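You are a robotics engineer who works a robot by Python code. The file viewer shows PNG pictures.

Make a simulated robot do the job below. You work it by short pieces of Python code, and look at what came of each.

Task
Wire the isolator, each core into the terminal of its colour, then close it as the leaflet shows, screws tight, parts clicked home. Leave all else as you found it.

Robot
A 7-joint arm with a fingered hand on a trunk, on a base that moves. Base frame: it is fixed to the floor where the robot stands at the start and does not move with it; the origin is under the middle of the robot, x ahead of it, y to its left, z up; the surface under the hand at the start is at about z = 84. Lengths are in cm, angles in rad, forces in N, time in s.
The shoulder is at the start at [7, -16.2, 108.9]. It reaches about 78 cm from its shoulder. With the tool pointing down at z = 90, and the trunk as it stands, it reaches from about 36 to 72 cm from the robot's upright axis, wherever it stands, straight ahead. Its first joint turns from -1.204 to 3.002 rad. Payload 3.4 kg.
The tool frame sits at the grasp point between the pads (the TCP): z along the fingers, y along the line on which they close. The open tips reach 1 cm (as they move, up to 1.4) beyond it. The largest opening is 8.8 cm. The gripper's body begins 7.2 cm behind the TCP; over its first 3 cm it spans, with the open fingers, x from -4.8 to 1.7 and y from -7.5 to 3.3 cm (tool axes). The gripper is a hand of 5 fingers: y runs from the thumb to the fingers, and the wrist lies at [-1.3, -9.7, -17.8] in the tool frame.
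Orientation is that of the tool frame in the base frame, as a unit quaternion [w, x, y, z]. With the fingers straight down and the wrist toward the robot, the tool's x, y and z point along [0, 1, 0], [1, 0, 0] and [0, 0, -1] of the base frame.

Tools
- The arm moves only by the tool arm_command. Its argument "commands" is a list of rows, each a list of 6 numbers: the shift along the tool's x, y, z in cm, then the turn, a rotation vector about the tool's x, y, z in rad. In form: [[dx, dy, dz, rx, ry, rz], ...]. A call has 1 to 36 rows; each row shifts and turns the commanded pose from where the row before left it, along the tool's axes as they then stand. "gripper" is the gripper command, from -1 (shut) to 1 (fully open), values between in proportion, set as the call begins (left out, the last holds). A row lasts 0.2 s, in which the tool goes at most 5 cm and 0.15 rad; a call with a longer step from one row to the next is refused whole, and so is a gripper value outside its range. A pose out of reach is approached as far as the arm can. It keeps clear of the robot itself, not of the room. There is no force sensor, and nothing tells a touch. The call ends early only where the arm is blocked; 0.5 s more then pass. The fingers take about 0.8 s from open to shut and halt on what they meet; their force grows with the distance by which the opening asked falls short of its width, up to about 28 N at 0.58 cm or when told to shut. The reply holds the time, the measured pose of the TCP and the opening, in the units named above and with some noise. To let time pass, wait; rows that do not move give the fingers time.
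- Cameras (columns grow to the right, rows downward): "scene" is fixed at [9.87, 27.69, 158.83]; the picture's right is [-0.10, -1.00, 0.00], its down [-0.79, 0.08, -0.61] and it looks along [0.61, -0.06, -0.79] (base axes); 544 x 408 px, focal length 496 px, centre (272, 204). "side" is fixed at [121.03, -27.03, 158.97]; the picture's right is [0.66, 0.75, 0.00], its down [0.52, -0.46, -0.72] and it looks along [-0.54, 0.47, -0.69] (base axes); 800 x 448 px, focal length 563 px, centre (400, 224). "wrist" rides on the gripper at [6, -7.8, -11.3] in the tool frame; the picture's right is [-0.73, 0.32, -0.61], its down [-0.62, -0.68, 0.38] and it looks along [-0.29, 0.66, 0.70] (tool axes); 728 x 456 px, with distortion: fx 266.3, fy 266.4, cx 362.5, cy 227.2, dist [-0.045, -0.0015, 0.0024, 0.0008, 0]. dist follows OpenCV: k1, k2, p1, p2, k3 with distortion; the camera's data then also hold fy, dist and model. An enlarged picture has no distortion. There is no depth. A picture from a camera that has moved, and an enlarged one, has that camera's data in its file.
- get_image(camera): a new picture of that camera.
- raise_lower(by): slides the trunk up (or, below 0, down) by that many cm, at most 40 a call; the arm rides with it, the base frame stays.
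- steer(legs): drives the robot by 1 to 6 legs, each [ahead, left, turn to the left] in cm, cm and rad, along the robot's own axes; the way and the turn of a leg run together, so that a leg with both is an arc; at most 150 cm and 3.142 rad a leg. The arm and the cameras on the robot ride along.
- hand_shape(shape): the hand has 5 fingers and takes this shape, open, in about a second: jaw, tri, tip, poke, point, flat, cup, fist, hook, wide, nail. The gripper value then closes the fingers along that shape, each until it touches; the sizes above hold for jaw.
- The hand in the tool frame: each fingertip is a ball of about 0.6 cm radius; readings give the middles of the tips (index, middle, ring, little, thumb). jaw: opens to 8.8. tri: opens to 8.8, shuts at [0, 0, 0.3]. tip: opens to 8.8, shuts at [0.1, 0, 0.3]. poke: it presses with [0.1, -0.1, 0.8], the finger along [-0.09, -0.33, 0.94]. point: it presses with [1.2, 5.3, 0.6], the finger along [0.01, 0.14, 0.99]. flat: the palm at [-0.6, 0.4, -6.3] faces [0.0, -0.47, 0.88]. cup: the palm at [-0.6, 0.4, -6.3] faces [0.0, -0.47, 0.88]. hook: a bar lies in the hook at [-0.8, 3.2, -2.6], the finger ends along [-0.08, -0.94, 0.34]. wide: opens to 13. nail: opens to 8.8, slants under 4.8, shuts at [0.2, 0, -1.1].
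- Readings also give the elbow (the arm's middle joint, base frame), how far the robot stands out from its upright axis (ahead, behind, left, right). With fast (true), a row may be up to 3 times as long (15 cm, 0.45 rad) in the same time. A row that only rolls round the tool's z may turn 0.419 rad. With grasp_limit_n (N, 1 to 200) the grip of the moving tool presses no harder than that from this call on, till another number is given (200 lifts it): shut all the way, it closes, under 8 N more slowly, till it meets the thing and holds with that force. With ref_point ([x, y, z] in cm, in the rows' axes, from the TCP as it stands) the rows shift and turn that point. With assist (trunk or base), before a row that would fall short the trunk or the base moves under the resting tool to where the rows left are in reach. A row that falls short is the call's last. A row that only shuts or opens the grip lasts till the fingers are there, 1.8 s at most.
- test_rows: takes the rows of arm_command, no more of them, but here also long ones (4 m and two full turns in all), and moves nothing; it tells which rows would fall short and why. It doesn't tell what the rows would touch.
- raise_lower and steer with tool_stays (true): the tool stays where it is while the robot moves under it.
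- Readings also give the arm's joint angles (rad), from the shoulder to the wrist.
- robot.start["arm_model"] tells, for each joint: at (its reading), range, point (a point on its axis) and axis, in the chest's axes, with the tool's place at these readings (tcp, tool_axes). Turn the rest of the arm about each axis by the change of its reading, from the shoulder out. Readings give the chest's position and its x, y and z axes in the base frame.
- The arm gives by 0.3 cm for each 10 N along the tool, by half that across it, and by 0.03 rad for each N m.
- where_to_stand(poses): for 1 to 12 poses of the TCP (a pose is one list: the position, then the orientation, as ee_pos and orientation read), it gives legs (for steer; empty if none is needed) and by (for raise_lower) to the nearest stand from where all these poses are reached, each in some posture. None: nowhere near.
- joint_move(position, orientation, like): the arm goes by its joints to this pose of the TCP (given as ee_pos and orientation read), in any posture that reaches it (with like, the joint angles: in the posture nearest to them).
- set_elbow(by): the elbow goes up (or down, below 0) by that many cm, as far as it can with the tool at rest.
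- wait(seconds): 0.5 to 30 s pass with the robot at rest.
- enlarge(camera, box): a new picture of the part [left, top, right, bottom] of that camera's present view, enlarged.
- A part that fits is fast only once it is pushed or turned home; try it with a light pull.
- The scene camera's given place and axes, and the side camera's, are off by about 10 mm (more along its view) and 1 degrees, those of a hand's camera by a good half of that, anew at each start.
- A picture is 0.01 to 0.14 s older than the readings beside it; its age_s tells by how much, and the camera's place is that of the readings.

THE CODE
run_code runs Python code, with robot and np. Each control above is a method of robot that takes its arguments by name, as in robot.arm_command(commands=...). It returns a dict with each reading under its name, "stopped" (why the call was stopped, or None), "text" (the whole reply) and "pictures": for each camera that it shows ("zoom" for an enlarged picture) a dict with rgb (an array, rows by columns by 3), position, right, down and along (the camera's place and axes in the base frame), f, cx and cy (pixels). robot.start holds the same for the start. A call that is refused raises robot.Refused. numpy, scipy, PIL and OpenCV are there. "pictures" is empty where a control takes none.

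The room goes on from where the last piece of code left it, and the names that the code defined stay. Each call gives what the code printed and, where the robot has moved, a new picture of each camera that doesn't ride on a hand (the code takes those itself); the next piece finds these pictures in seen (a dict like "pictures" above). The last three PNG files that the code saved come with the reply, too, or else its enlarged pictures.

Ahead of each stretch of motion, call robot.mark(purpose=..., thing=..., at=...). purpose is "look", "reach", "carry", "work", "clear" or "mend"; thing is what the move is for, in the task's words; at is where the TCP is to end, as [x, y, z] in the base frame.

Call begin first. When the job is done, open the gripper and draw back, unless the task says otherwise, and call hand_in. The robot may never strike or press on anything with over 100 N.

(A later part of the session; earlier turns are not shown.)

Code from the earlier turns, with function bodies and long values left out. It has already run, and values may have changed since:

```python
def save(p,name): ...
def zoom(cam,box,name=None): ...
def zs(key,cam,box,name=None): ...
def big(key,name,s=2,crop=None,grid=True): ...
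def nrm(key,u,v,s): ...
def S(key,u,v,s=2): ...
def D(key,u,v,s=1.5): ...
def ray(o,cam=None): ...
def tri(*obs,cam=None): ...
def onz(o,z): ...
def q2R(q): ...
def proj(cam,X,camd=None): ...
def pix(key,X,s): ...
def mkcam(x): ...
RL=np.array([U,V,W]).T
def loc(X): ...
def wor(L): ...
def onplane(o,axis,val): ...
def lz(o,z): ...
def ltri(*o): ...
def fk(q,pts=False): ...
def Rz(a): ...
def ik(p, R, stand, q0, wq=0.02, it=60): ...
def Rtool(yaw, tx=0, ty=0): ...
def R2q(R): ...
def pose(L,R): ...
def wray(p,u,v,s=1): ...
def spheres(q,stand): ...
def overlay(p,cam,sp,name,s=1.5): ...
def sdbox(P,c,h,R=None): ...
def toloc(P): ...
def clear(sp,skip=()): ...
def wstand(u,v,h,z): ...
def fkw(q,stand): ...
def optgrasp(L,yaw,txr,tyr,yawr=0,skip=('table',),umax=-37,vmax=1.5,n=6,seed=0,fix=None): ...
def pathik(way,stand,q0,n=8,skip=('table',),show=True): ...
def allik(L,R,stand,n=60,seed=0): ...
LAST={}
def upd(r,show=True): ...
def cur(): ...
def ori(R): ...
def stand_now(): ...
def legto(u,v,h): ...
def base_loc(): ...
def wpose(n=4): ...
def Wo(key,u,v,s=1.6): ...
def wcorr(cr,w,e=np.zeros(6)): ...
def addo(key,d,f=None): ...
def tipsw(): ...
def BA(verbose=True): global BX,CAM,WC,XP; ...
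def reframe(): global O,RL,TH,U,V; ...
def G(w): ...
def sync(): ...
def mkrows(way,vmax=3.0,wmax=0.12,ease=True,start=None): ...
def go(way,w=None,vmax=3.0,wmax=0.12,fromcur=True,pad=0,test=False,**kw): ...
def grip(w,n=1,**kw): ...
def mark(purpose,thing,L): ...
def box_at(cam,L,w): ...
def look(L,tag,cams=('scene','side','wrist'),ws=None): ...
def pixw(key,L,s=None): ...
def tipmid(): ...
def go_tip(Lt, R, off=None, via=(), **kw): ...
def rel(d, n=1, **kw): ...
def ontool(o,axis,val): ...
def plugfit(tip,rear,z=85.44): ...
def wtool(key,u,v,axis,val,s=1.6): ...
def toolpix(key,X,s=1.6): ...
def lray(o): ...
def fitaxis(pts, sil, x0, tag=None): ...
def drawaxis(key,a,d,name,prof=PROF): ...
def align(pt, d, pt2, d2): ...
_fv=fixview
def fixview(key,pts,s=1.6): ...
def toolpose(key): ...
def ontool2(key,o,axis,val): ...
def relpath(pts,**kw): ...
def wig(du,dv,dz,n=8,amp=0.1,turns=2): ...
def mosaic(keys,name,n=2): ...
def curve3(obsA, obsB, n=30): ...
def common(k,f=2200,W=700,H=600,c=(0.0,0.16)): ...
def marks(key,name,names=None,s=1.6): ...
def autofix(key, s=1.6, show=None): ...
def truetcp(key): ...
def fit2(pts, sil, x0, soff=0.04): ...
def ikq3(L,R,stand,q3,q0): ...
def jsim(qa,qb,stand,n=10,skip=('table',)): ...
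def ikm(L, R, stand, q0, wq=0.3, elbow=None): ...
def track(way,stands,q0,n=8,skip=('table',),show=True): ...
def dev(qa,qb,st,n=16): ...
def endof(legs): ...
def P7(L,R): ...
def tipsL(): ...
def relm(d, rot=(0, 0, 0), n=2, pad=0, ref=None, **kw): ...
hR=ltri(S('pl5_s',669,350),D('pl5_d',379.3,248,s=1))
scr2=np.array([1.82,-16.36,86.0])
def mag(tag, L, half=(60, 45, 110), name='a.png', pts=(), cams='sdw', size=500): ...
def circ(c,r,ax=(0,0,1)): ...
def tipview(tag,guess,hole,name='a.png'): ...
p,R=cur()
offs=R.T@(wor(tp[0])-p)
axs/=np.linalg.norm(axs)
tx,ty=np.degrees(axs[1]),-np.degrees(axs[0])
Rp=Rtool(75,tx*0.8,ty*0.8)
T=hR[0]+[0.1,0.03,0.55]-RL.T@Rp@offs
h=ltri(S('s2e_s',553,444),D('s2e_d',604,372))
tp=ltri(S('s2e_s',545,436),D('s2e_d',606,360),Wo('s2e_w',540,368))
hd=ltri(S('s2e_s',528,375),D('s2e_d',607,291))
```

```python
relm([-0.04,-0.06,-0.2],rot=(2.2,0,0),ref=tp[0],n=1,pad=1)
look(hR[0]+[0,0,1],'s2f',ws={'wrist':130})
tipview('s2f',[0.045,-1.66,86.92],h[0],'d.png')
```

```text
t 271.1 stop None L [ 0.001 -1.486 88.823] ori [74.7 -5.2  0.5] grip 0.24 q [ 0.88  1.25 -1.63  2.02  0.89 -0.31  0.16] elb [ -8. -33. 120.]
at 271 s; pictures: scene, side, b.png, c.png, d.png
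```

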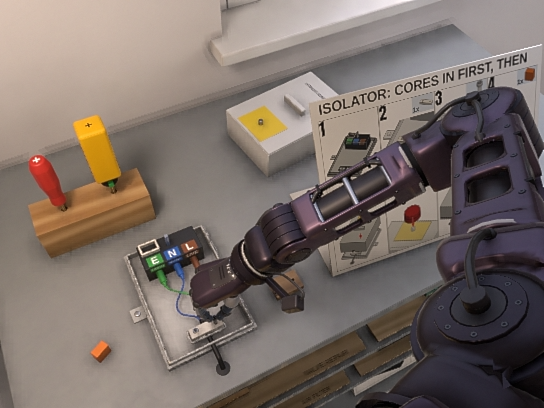

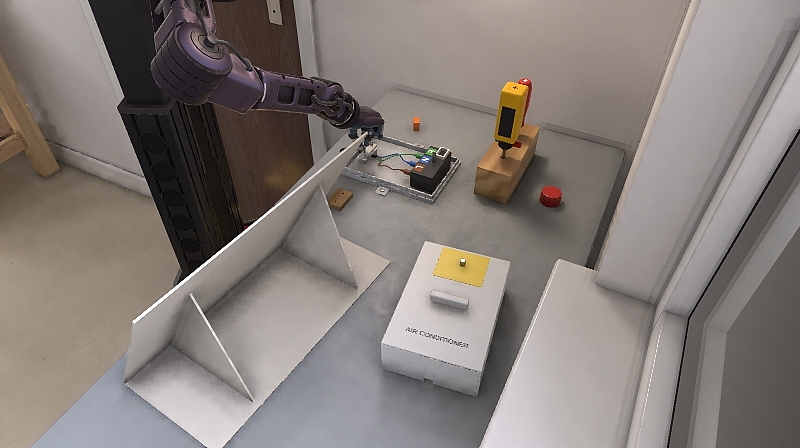

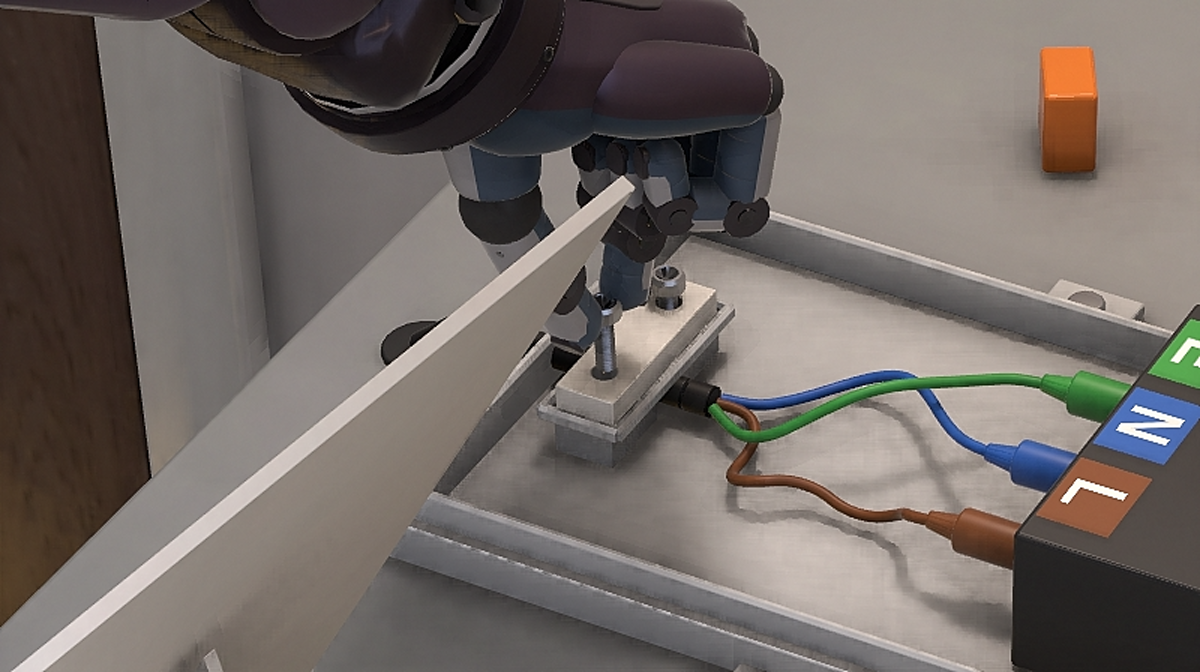

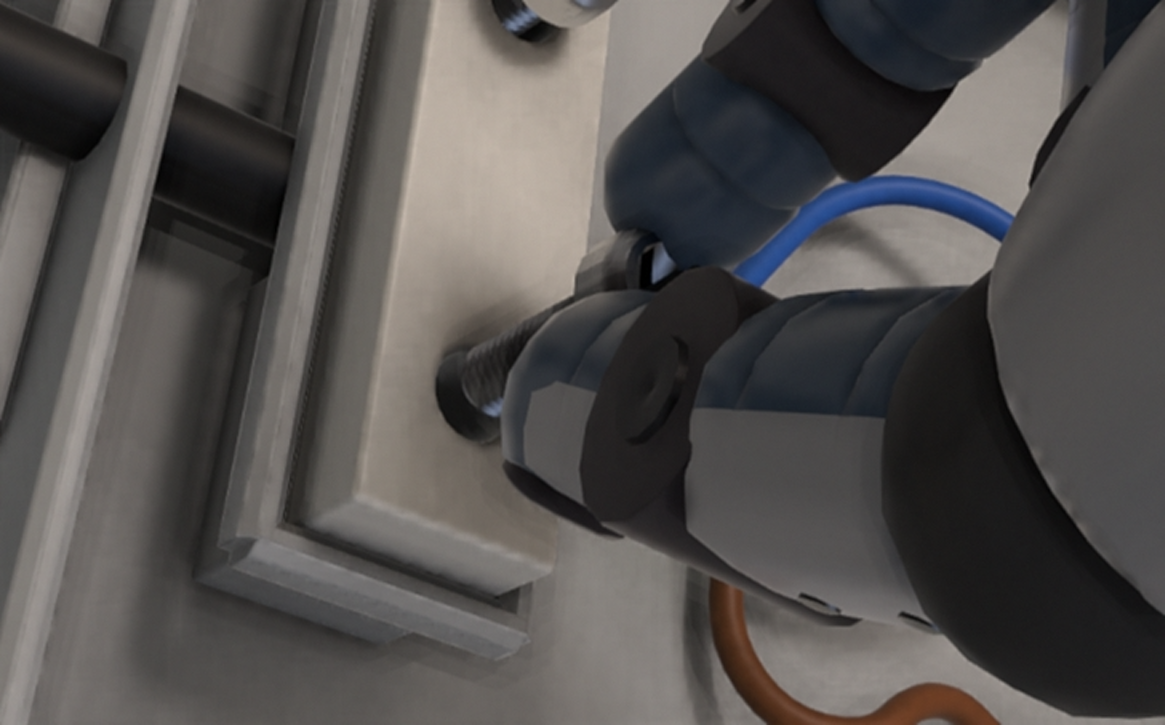

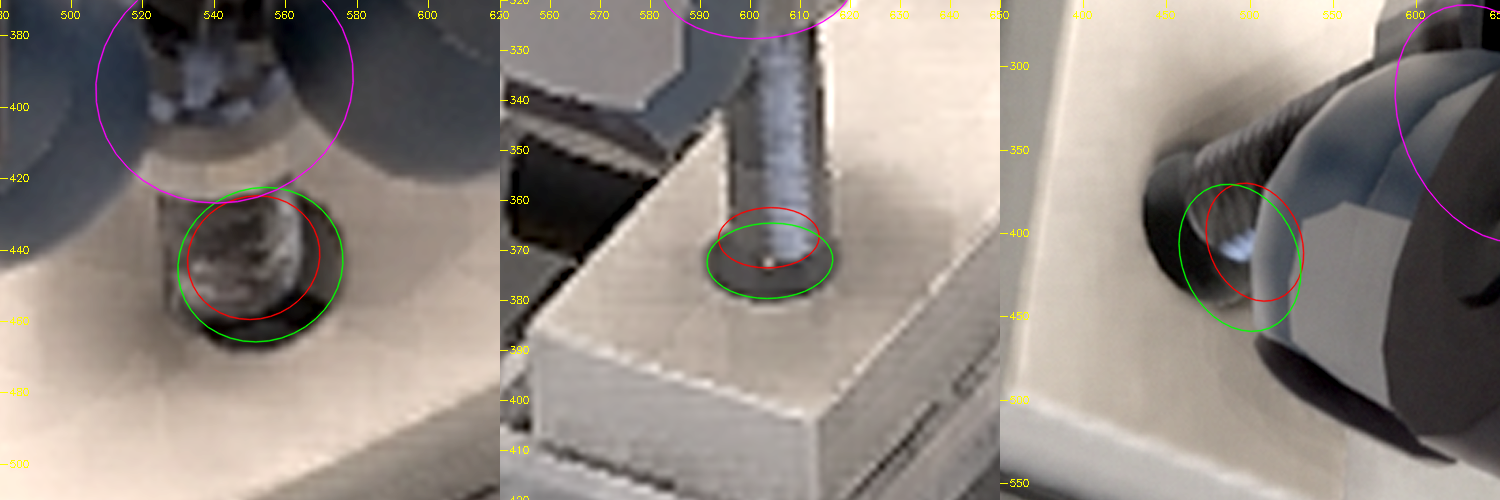

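```python
relpath([[-0.01,-0.07,0],[-0.01,-0.07,-0.2],[-0.01,-0.07,-0.55],[-0.01,-0.07,-0.55]])
look(hR[0]+[0,0,1],'s2g',ws={'wrist':130})
g=np.array([0.06,-1.62,87.85])
mag('s2g',g,pts=[(circ(g,0.46),(255,0,255)),(circ(g+[0,0,0.4],0.36),(255,0,0)),(circ(h[0],0.3),(0,255,0))],half=(70,50,150),name='d.png')
print(LAST['fingertips'])
```

```text
t 272.6 stop None L [ 0.073 -1.547 88.383] ori [74.7 -5.2  0.5] grip 0.27 q [ 0.86  1.25 -1.62  2.01  0.87 -0.3   0.16] elb [ -8. -33. 120.]
[[0.11, 0.59, 0.4], [-0.78, -0.36, -4.34], [-2.16, -0.62, -5.05], [-3.12, -0.61, -5.5], [0.01, -1.17, 0.28]]
at 273 s; pictures: scene, side, b.png, c.png, d.png
```

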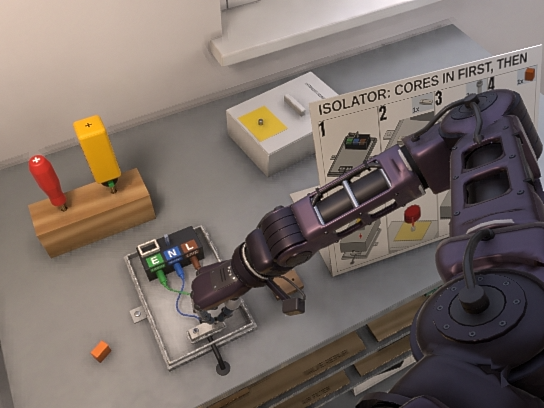

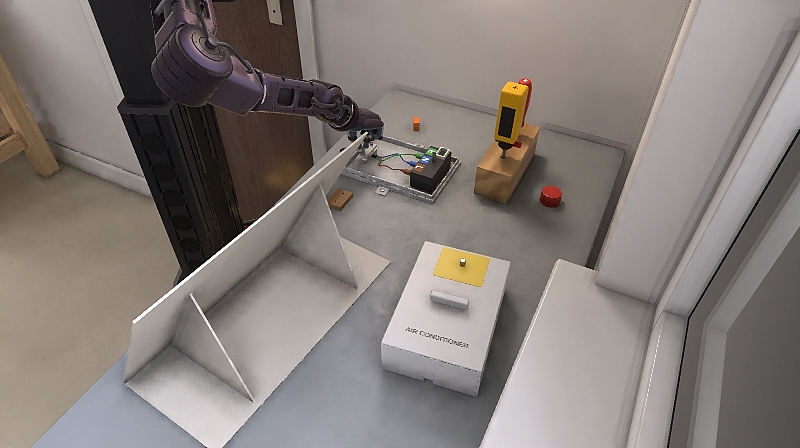

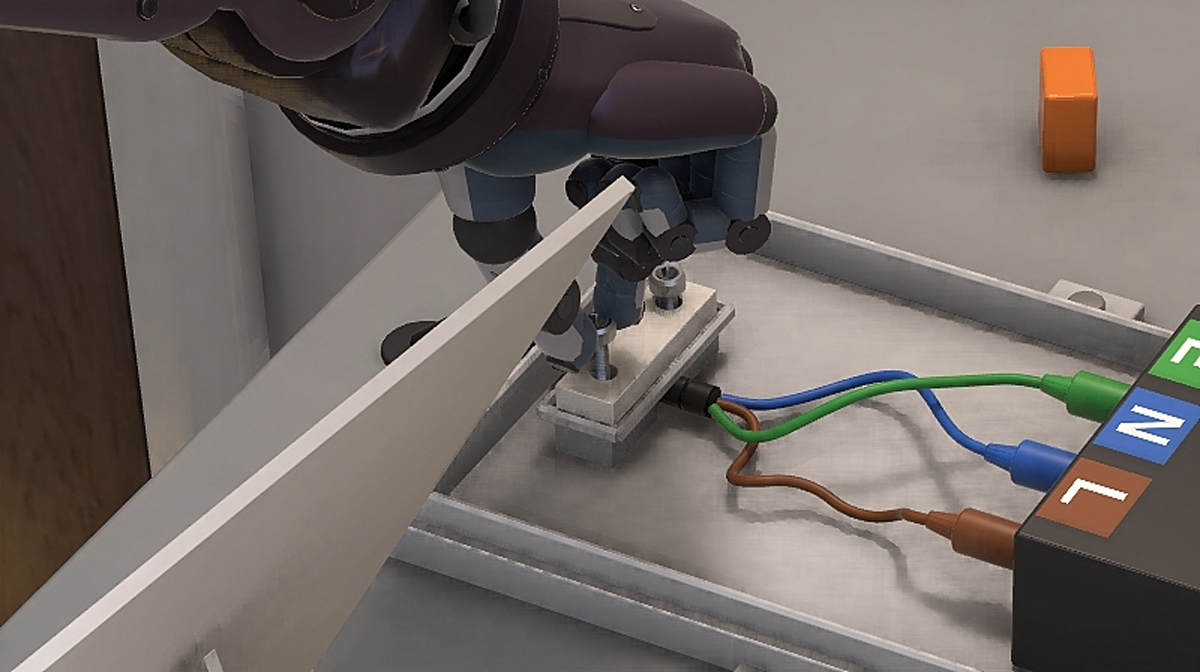

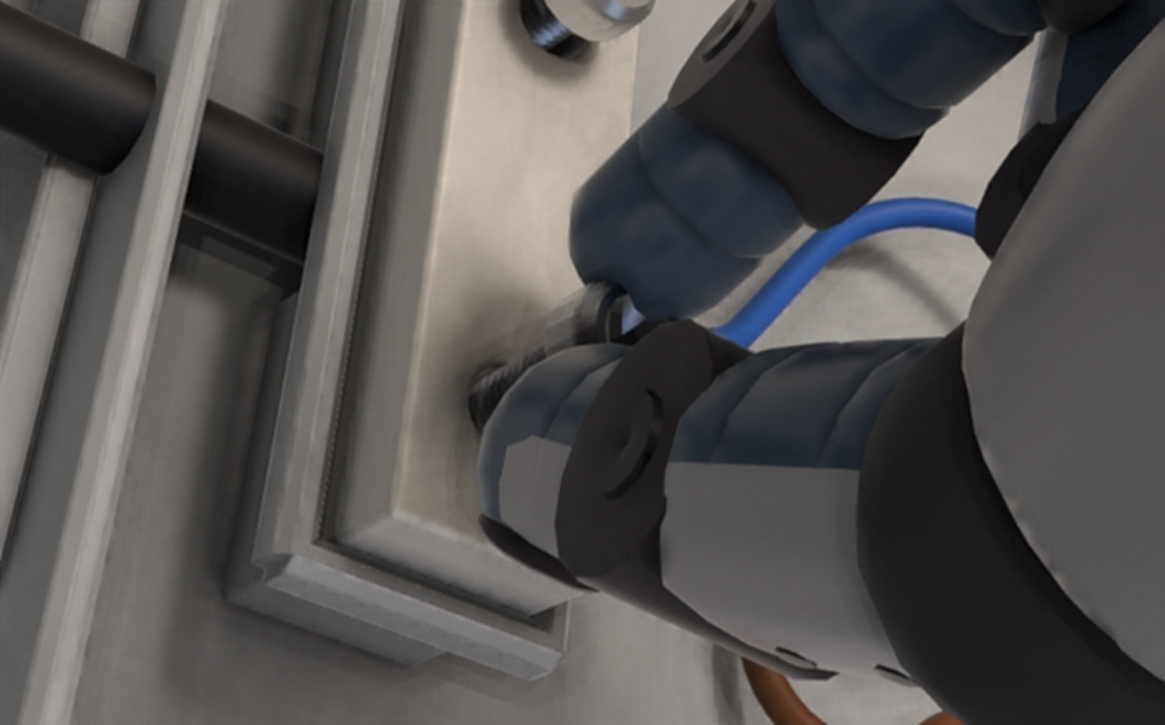

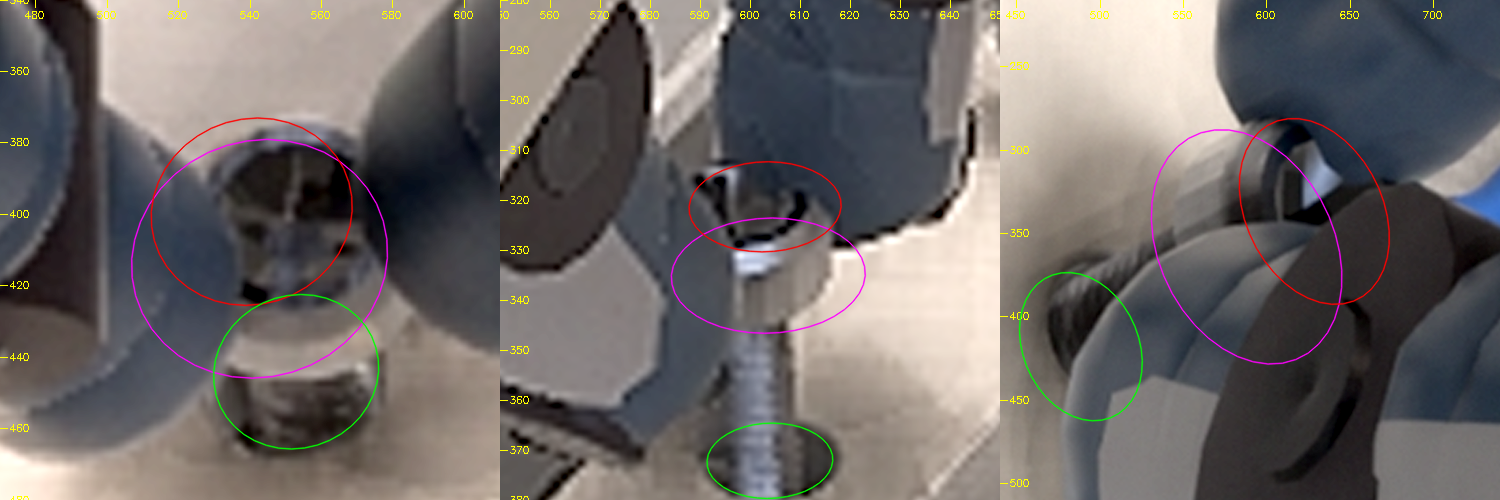

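```python
relpath([[0.04,0.11,-0.2],[0.04,0.11,-0.45],[0.04,0.11,-0.68],[0.04,0.11,-0.68]])
look(hR[0]+[0,0,1],'s2h',ws={'wrist':130})
g=np.array([0.01,-1.6,87.2])
mag('s2h',g,pts=[(circ(g,0.46),(255,0,255)),(circ(g+[0,0,0.4],0.36),(255,0,0)),(circ(h[0],0.3),(0,255,0))],half=(70,50,150),name='d.png')
print(LAST['fingertips'])
```

```text
t 274.1 stop None L [ 0.028 -1.497 87.793] ori [74.7 -5.2  0.5] grip 0.24 q [ 0.84  1.23 -1.62  1.98  0.86 -0.29  0.17] elb [ -8. -33. 119.]
[[0.1, 0.59, 0.42], [-0.67, -0.32, -4.64], [-2.11, -0.49, -5.2], [-3.15, -0.51, -5.71], [0.05, -1.0, 0.15]]
at 274 s; pictures: scene, side, b.png, c.png, d.png
```

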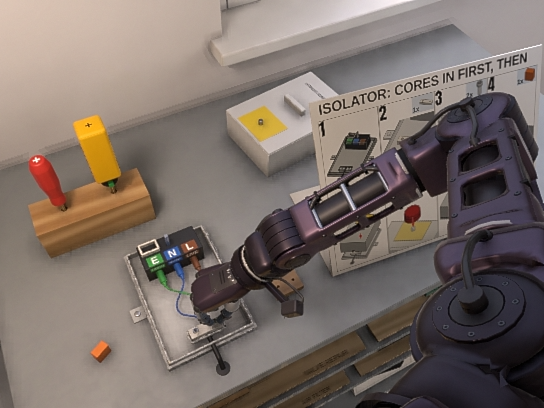

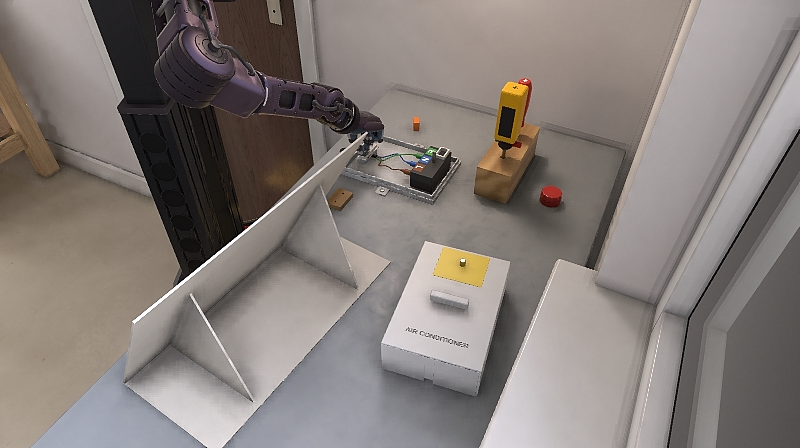

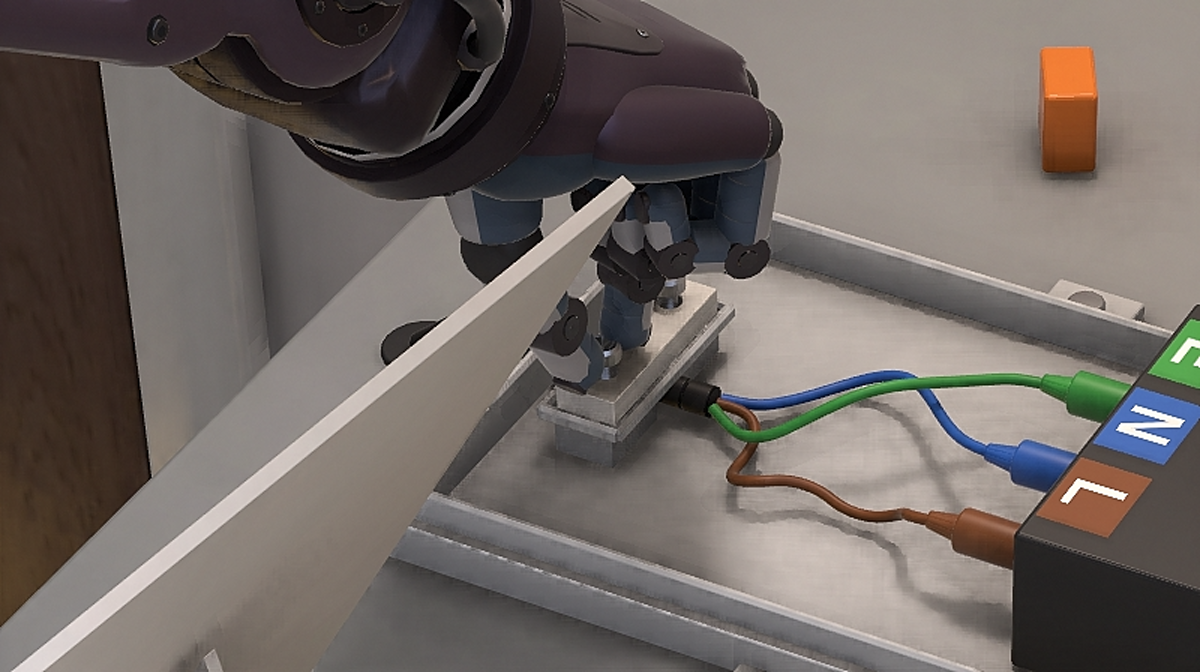

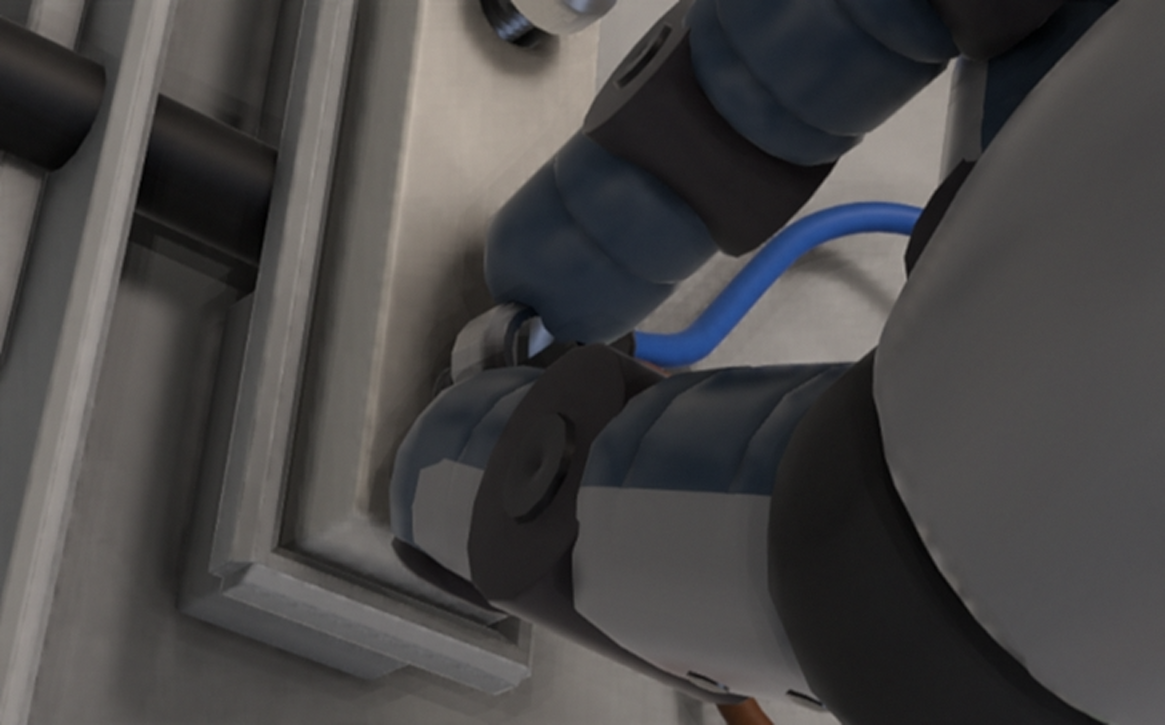

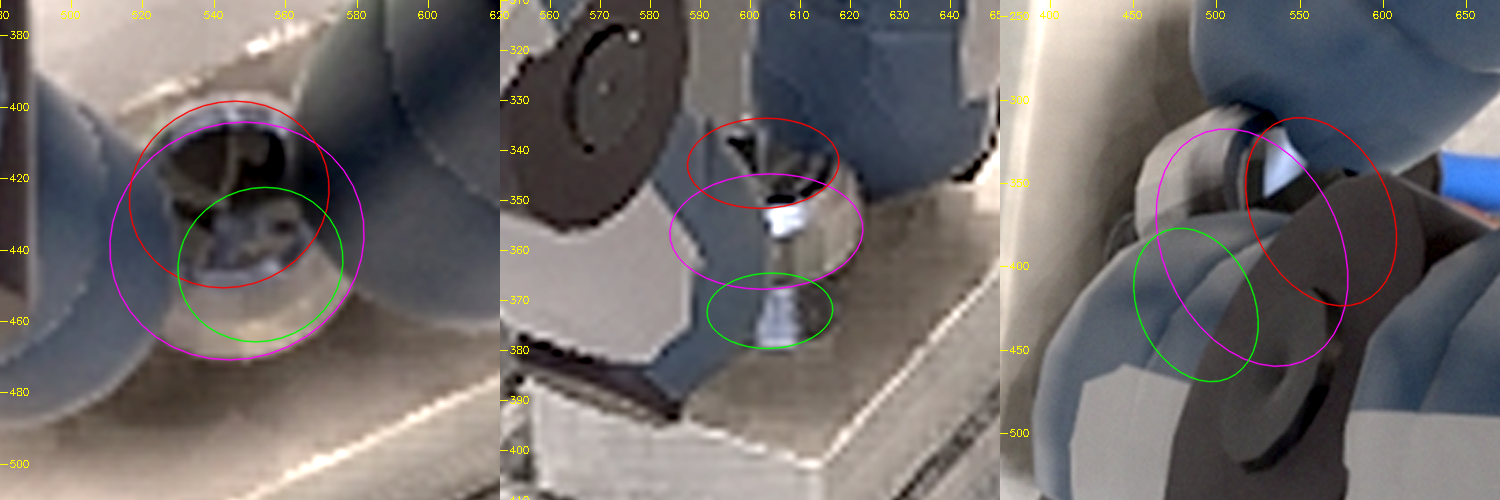

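```python
mark('clear','screw',[1,-1,93])
grip(1.6,n=2,grasp_limit_n=200)
go([([0.03,-1.45,89.2],None,1.0),([1.0,-0.8,93],Rtool(80,-2,-8),2.0)])
look([0,0,87.5],'s2i',ws={'wrist':200})
zs('dr_s','scene',box_at('scene',[28.4,4.8,98],140));big('dr_s','a.png',s=2)
zs('dr_d','side',box_at('side',[28.4,4.8,98],200));big('dr_d','b.png',s=1.5)
big('s2i_w','c.png',s=1.6)
```

```text
t 275.6 stop None L [ 0.049 -1.473 87.763] ori [74.7 -5.2  0.5] grip 1.49 q [ 0.84  1.23 -1.62  1.98  0.86 -0.29  0.17] elb [ -8. -33. 119.]
tips [[0.4, -0.11, 87.7], [-0.32, -2.93, 87.32]] [0.02, 1.4, 0.19] [-0.03, -1.54, 0.3]
t 277.0 stop None L [ 1.125 -0.875 93.133] ori [80.  -1.9 -8.4] grip 1.48 q [ 0.94  1.28 -1.57  2.16  0.8  -0.53  0.15] elb [ -8. -34. 121.]
at 277 s; pictures: scene, side, a.png, b.png, c.png
```

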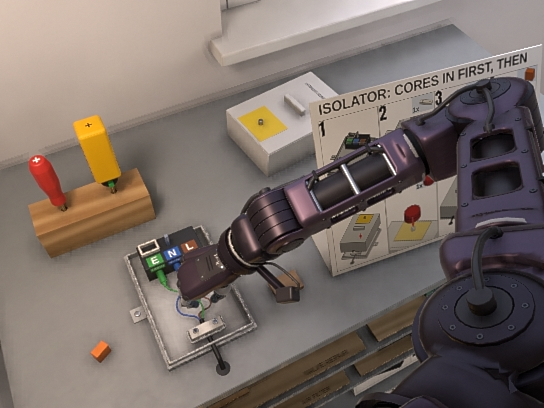

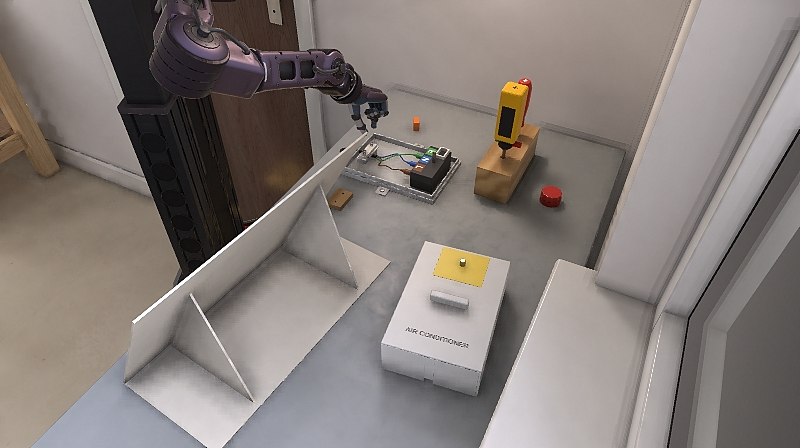

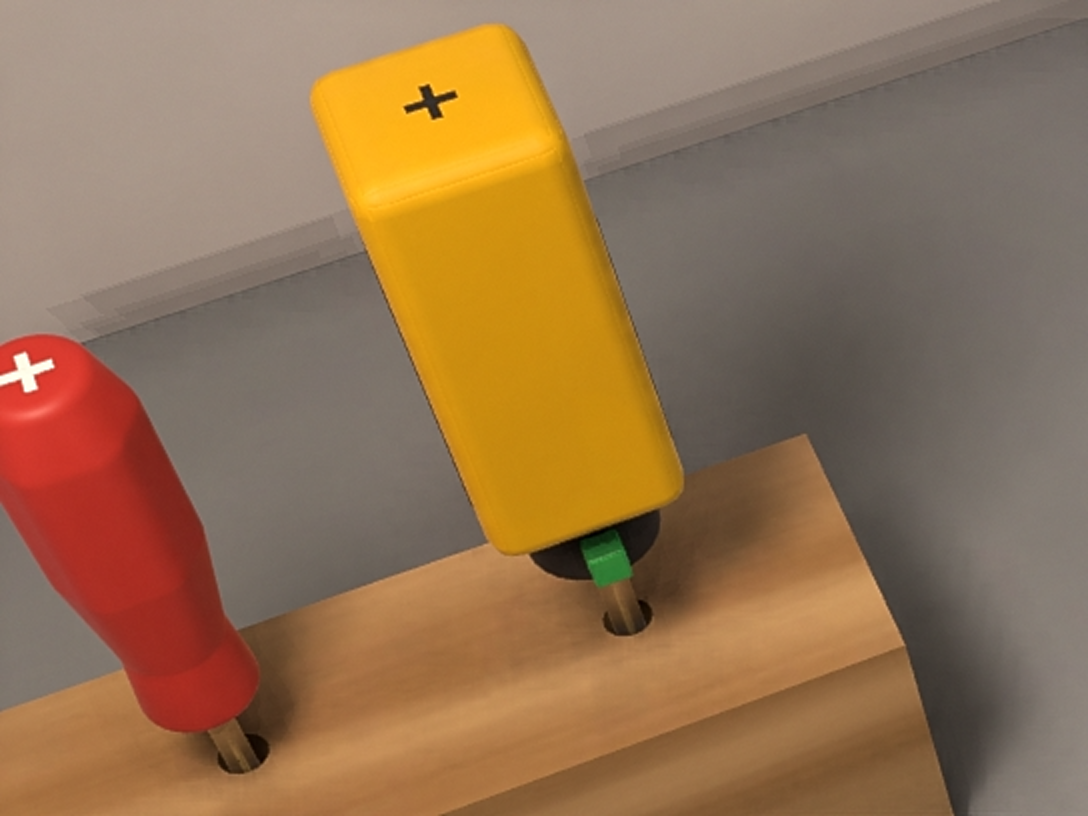

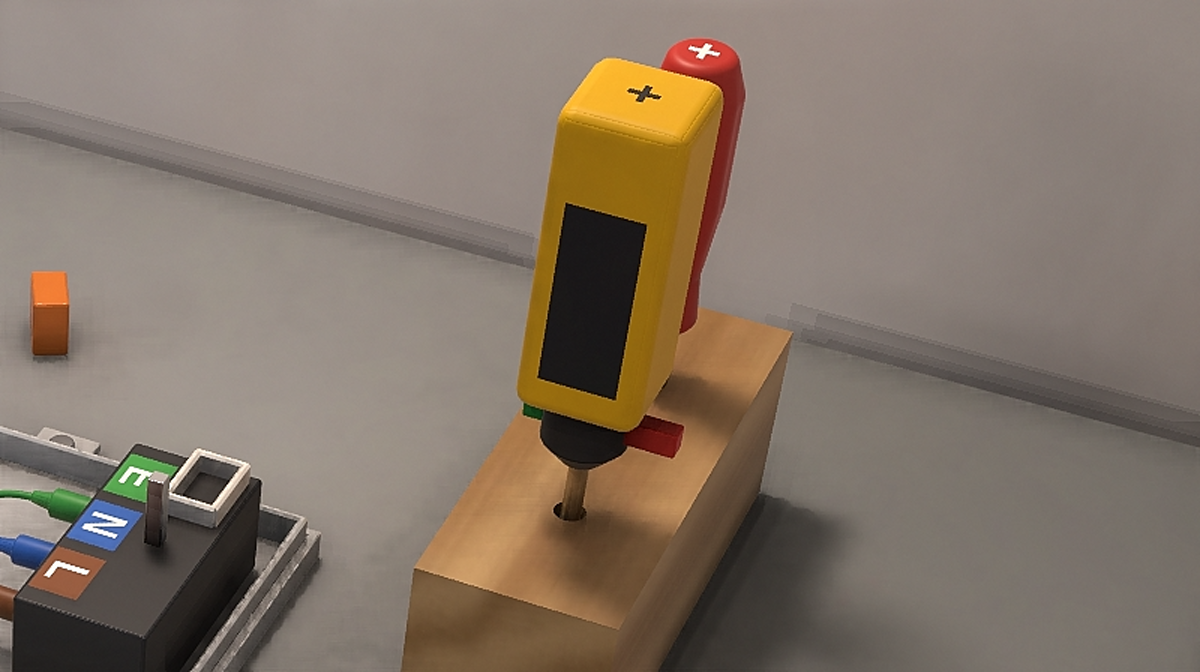

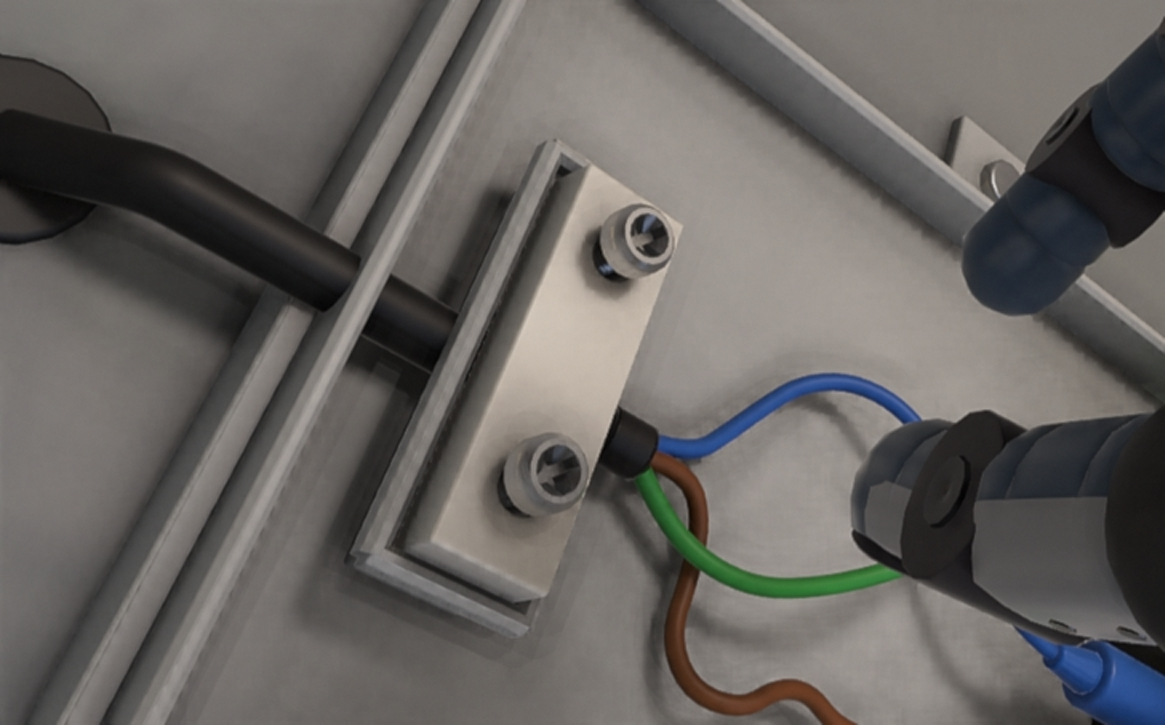

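```python
top=ltri(S('dr_s',430,102),D('dr_d',644,94));hole=ltri(S('dr_s',627,617),D('dr_d',570,511));print(top,hole)
for n,px in (('pad TL',(566,204)),('pad TR',(647,225)),('pad BR',(615,400)),('pad BL',(538,378))):
    print(n,onplane(D('dr_d',*px),1,2.95).round(2))
for n,px in (('body bottom near-left',(520,398)),('body bottom near-right',(630,431))): print(n,onplane(D('dr_d',*px),1,3.1).round(2))
for n,px in (('nose tip',(577,463)),('red end',(680,440)),('green end',(525,408))): print(n,onplane(D('dr_d',*px),1,4.78).round(2))
for n,px in (('L edge',(350,205)),('R edge',(566,140)),('L bot',(497,548)),('R bot',(684,490))): print(n,onplane(S('dr_s',*px),0,26.9).round(2))
print('red drv',ltri(S('dr_s',26,372),D('dr_d',704,51)))
scrL=np.array([0.01,1.585,87.6]);scrR=np.array([0.01,-1.605,87.6])
mag('s2i',[0,0,87.6],half=(180,90,200),pts=[(circ(scrL,0.36),(255,0,0)),(circ(scrR,0.36),(255,0,0))],name='a.png',cams='sd',size=700)
```

```text
(array([ 28.49 ,   4.857, 106.835]), np.float64(0.011)) (array([28.343,  4.76 , 91.262]), np.float64(0.009))
pad TL [ 27.12   2.95 103.67]
pad TR [ 29.69   2.95 103.68]
pad BR [29.63  2.95 97.26]
pad BL [27.06  2.95 97.28]
body bottom near-left [26.54  3.1  96.25]
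body bottom near-right [30.24  3.1  96.17]
nose tip [28.3   4.78 93.19]
red end [31.51  4.78 95.17]
green end [26.3   4.78 94.73]
L edge [ 26.9    6.92 106.43]
R edge [ 26.9    2.81 106.34]
L bot [26.9   6.78 96.3 ]
R bot [26.9   2.82 96.09]
red drv (array([ 28.101,  13.504, 103.845]), np.float64(0.006))
at 277 s; pictures: a.png
```

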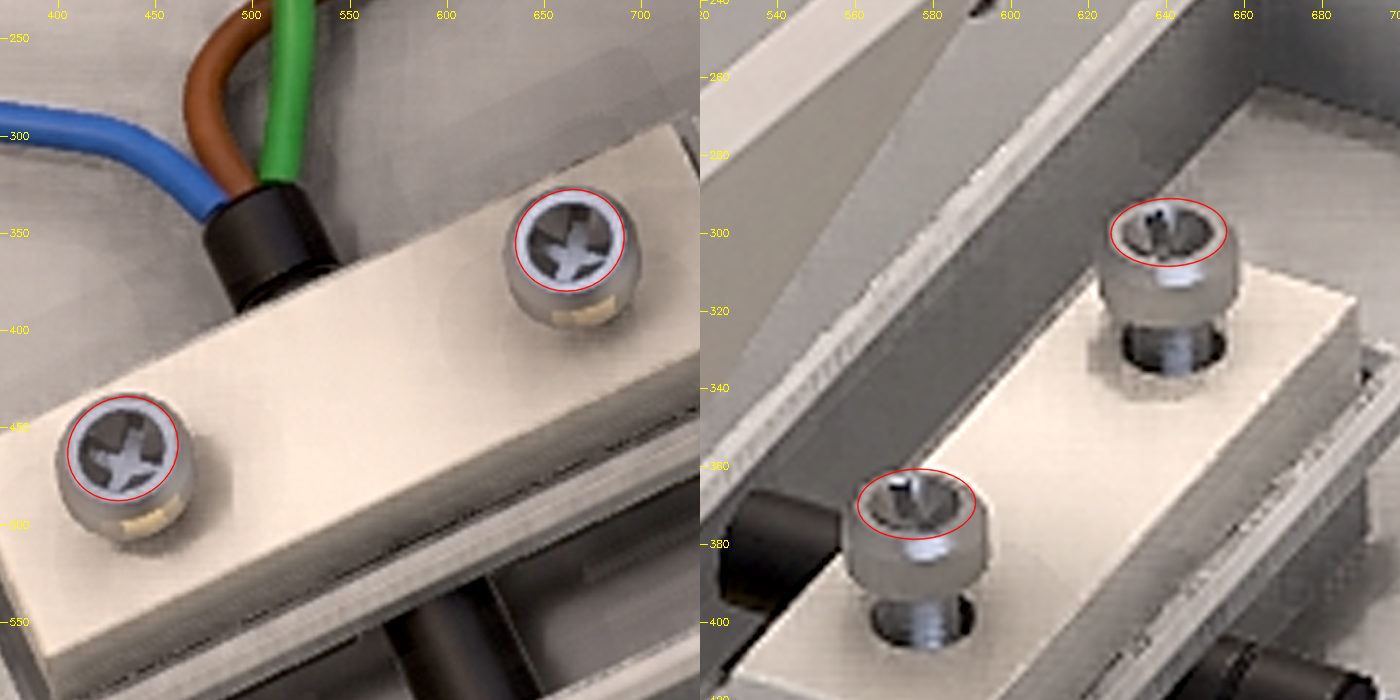

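```python
s2=stand_now();q0=np.array(LAST['joint angles']);L0,R0=loc(cur()[0]),cur()[1]
print(s2)
for th in (45,60,70):
  for yw in (110,125):
    Rg=Rtool(90,0,-th);g=np.array([28.2,4.83,101]);zt=RL.T@Rg[:,2]
    print('theta',th,yw)
    track([(L0,R0),([12,3,103],Rtool(90,0,-th*0.8)),(g-6*zt,Rg),(g,Rg),(g+[0,0,7.5],Rg),([0,1.6,106],Rtool(yw,0,-th)),([0,1.6,101],Rtool(yw,0,-th)),([0,-1.6,101],Rtool(yw,0,-th))],s2,q0,n=8,skip=('table','yellow'))
```

```text
(3.36, 16.96, np.float64(0.8216802604367133), 128.19)
theta 45 110
   [ 12   3 103] q [ 1.18  1.19 -1.49  2.1   0.73 -0.67 -0.11] err 0.00 elbow [ -5. -31. 123.] {}
   [ 24.    4.8 105.2] q [ 1.31  1.01 -1.54  1.65  0.93 -0.5  -0.43] err 0.00 elbow [ -2. -26. 124.] {}
   [ 28.2   4.8 101. ] q [ 1.31  0.89 -1.65  1.36  1.17 -0.31 -0.69] err 0.00 elbow [ -1. -23. 123.] {'red': 3.3}
   [ 28.2   4.8 108.5] q [ 1.46  0.94 -1.62  1.46  1.27 -0.47 -0.73] err 0.00 elbow [ -1. -24. 126.] {'red': 3.3}
   [  0.    1.6 106. ] q [ 1.28  1.46 -1.7   2.46  0.66 -0.44 -0.33] err 1.27 elbow [-11. -37. 126.] {}
   [  0.    1.6 101. ] q [ 1.16  1.39 -1.8   2.44  0.15 -0.46  0.03] err 1.09 elbow [-10. -36. 124.] {}
   [  0.   -1.6 101. ] q [ 1.16  1.51 -1.83  2.43  0.18 -0.33 -0.04] err 0.00 elbow [-12. -38. 126.] {}
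theta 45 125
   [ 12   3 103] q [ 1.18  1.19 -1.49  2.1   0.73 -0.67 -0.11] err 0.00 elbow [ -5. -31. 123.] {}
   [ 24.    4.8 105.2] q [ 1.31  1.01 -1.54  1.65  0.93 -0.5  -0.43] err 0.00 elbow [ -2. -26. 124.] {}
   [ 28.2   4.8 101. ] q [ 1.31  0.89 -1.65  1.36  1.17 -0.31 -0.69] err 0.00 elbow [ -1. -23. 123.] {'red': 3.3}
   [ 28.2   4.8 108.5] q [ 1.46  0.94 -1.62  1.46  1.27 -0.47 -0.73] err 0.00 elbow [ -1. -24. 126.] {'red': 3.3}
   [  0.    1.6 106. ] q [ 1.37  1.48 -1.76  2.39  1.37 -0.35 -1.15] err 0.00 elbow [-11. -37. 127.] {}
   [  0.    1.6 101. ] q [ 1.24  1.42 -1.82  2.31  1.16 -0.22 -1.07] err 0.00 elbow [-10. -36. 125.] {}
   [  0.   -1.6 101. ] q [ 1.27  1.52 -1.87  2.3   1.66 -0.21 -1.62] err 0.00 elbow [-13. -38. 126.] {}
theta 60 110
   [ 12   3 103] q [ 1.04  1.19 -1.43  2.18  0.3  -0.71  0.08] err 0.00 elbow [ -6. -32. 122.] {}
   [ 23.    4.8 104. ] q [ 1.08  1.03 -1.41  1.78  0.19 -0.5  -0.01] err 0.00 elbow [ -4. -27. 120.] {}
   [ 28.2   4.8 101. ] q [ 1.1   0.91 -1.45  1.46  0.22 -0.3  -0.05] err 0.00 elbow [ -2. -24. 119.] {'red': 3.4}
   [ 28.2   4.8 108.5] q [ 1.37  0.98 -1.62  1.59  0.48 -0.38 -0.16] err 0.00 elbow [ -2. -26. 124.] {'red': 3.4}
   [  0.    1.6 106. ] q [ 0.89  1.48 -1.54  2.46 -0.37 -0.37  0.31] err 2.01 elbow [-12. -37. 125.] {}
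   [  0.    1.6 101. ] q [ 0.72  1.38 -1.53  2.44 -0.54 -0.52  0.35] err 1.73 elbow [-11. -36. 122.] {}
   [  0.   -1.6 101. ] q [ 0.65  1.5  -1.51  2.43 -0.77 -0.44  0.56] err 0.00 elbow [-13. -38. 124.] {}
theta 60 125
   [ 12   3 103] q [ 1.04  1.19 -1.43  2.18  0.3  -0.71  0.08] err 0.00 elbow [ -6. -32. 122.] {}
   [ 23.    4.8 104. ] q [ 1.08  1.03 -1.41  1.78  0.19 -0.5  -0.01] err 0.00 elbow [ -4. -27. 120.] {}
   [ 28.2   4.8 101. ] q [ 1.1   0.91 -1.45  1.46  0.22 -0.3  -0.05] err 0.00 elbow [ -2. -24. 119.] {'red': 3.4}
   [ 28.2   4.8 108.5] q [ 1.37  0.98 -1.62  1.59  0.48 -0.38 -0.16] err 0.00 elbow [ -2. -26. 124.] {'red': 3.4}
   [  0.    1.6 106. ] q [ 1.12  1.53 -1.7   2.42  0.17 -0.1  -0.27] err 0.00 elbow [-13. -38. 126.] {}
   [  0.    1.6 101. ] q [ 0.46  1.43 -1.17  2.31 -0.51 -0.07  0.27] err 0.00 elbow [-13. -37. 123.] {}
   [  0.   -1.6 101. ] q [-0.53  1.43 -0.16  2.29 -0.6   0.07  0.32] err 0.00 elbow [-16. -39. 123.] {}
theta 70 110
   [ 12   3 103] q [ 0.93  1.18 -1.4   2.21  0.03 -0.75  0.17] err 0.00 elbow [ -7. -32. 120.] {}
   [ 22.6   4.8 103.1] q [ 0.91  1.01 -1.32  1.79 -0.25 -0.53  0.2 ] err 0.00 elbow [ -5. -28. 117.] {}
   [ 28.2   4.8 101. ] q [ 0.93  0.89 -1.29  1.48 -0.29 -0.32  0.23] err 0.00 elbow [ -4. -25. 116.] {'red': 3.4}
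   [ 28.2   4.8 108.5] q [ 1.21  0.99 -1.48  1.63  0.01 -0.41  0.09] err 0.00 elbow [ -2. -26. 122.] {'red': 3.4}
   [  0.    1.6 106. ] q [ 0.66  1.45 -1.46  2.46 -0.9  -0.51  0.57] err 1.54 elbow [-12. -37. 123.] {}
   [  0.    1.6 101. ] q [ 0.55  1.35 -1.47  2.4  -0.95 -0.61  0.52] err 1.22 elbow [-12. -36. 120.] {}
   [  0.   -1.6 101. ] q [ 0.5   1.46 -1.47  2.39 -1.17 -0.58  0.75] err 0.00 elbow [-13. -38. 123.] {}
theta 70 125
   [ 12   3 103] q [ 0.93  1.18 -1.4   2.21  0.03 -0.75  0.17] err 0.00 elbow [ -7. -32. 120.] {}
   [ 22.6   4.8 103.1] q [ 0.91  1.01 -1.32  1.79 -0.25 -0.53  0.2 ] err 0.00 elbow [ -5. -28. 117.] {}
   [ 28.2   4.8 101. ] q [ 0.93  0.89 -1.29  1.48 -0.29 -0.32  0.23] err 0.00 elbow [ -4. -25. 116.] {'red': 3.4}
   [ 28.2   4.8 108.5] q [ 1.21  0.99 -1.48  1.63  0.01 -0.41  0.09] err 0.00 elbow [ -2. -26. 122.] {'red': 3.4}
   [  0.    1.6 106. ] q [ 0.41  1.52 -1.11  2.4  -1.35 -0.19  1.03] err 0.00 elbow [-14. -38. 125.] {}
   [  0.    1.6 101. ] q [ 0.35  1.42 -1.16  2.27 -1.65 -0.24  1.22] err 0.00 elbow [-13. -38. 122.] {}
   [  0.   -1.6 101. ] q [ 0.35  1.51 -1.23  2.25 -1.99 -0.34  1.56] err 0.00 elbow [-14. -39. 125.] {}
at 277 s; pictures: none, as the robot has not moved
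```

```python
Rg=Rtool(90,0,-50);gD=np.array([27.95,4.85,100.7]);zt=RL.T@Rg[:,2]
mark('reach','power driver',gD)
r=upd(robot.hand_shape(shape='jaw'))
way=[([10,2.5,102],Rtool(88,0,-35)),(gD-5.0*zt,Rg,2.5)]
go(way,w=6.6,vmax=3.5,pad=1)
print(LAST['fingertips']);print(tipsL().round(2))
zs('dg_s','scene',box_at('scene',[27,4.8,102],140));big('dg_s','a.png',s=2)
zs('dg_d','side',box_at('side',[26,4.8,102],200));big('dg_d','b.png',s=1.5)
zs('dg_w','wrist',box_at('wrist',[28,4.8,99],400));big('dg_w','c.png',s=1.6)
```

```text
t 277.9 stop None L [ 1.1   -0.909 93.113] ori [80.  -1.9 -8.4] grip 8.52 q [ 0.94  1.28 -1.57  2.16  0.8  -0.53  0.15] elb [ -8. -34. 121.]
t 281.3 stop None L [ 23.952   4.979 103.903] ori [ 90.4  -0.3 -50. ] grip 6.65 q [ 1.24  1.01 -1.52  1.69  0.66 -0.46 -0.27] elb [ -2. -26. 122.]
[[0.54, 3.86, 0.32], [-0.95, 3.9, 0.29], [-2.27, 4.06, -0.03], [-3.62, 3.96, -1.26], [0.02, -4.02, 0.22]]
[[ 23.82   8.84 103.3 ]
 [ 24.76   8.88 104.46]
 [ 25.36   9.04 105.68]
 [ 25.28   8.93 107.5 ]
 [ 24.14   0.96 103.73]]
at 281 s; pictures: scene, side, a.png, b.png, c.png
```

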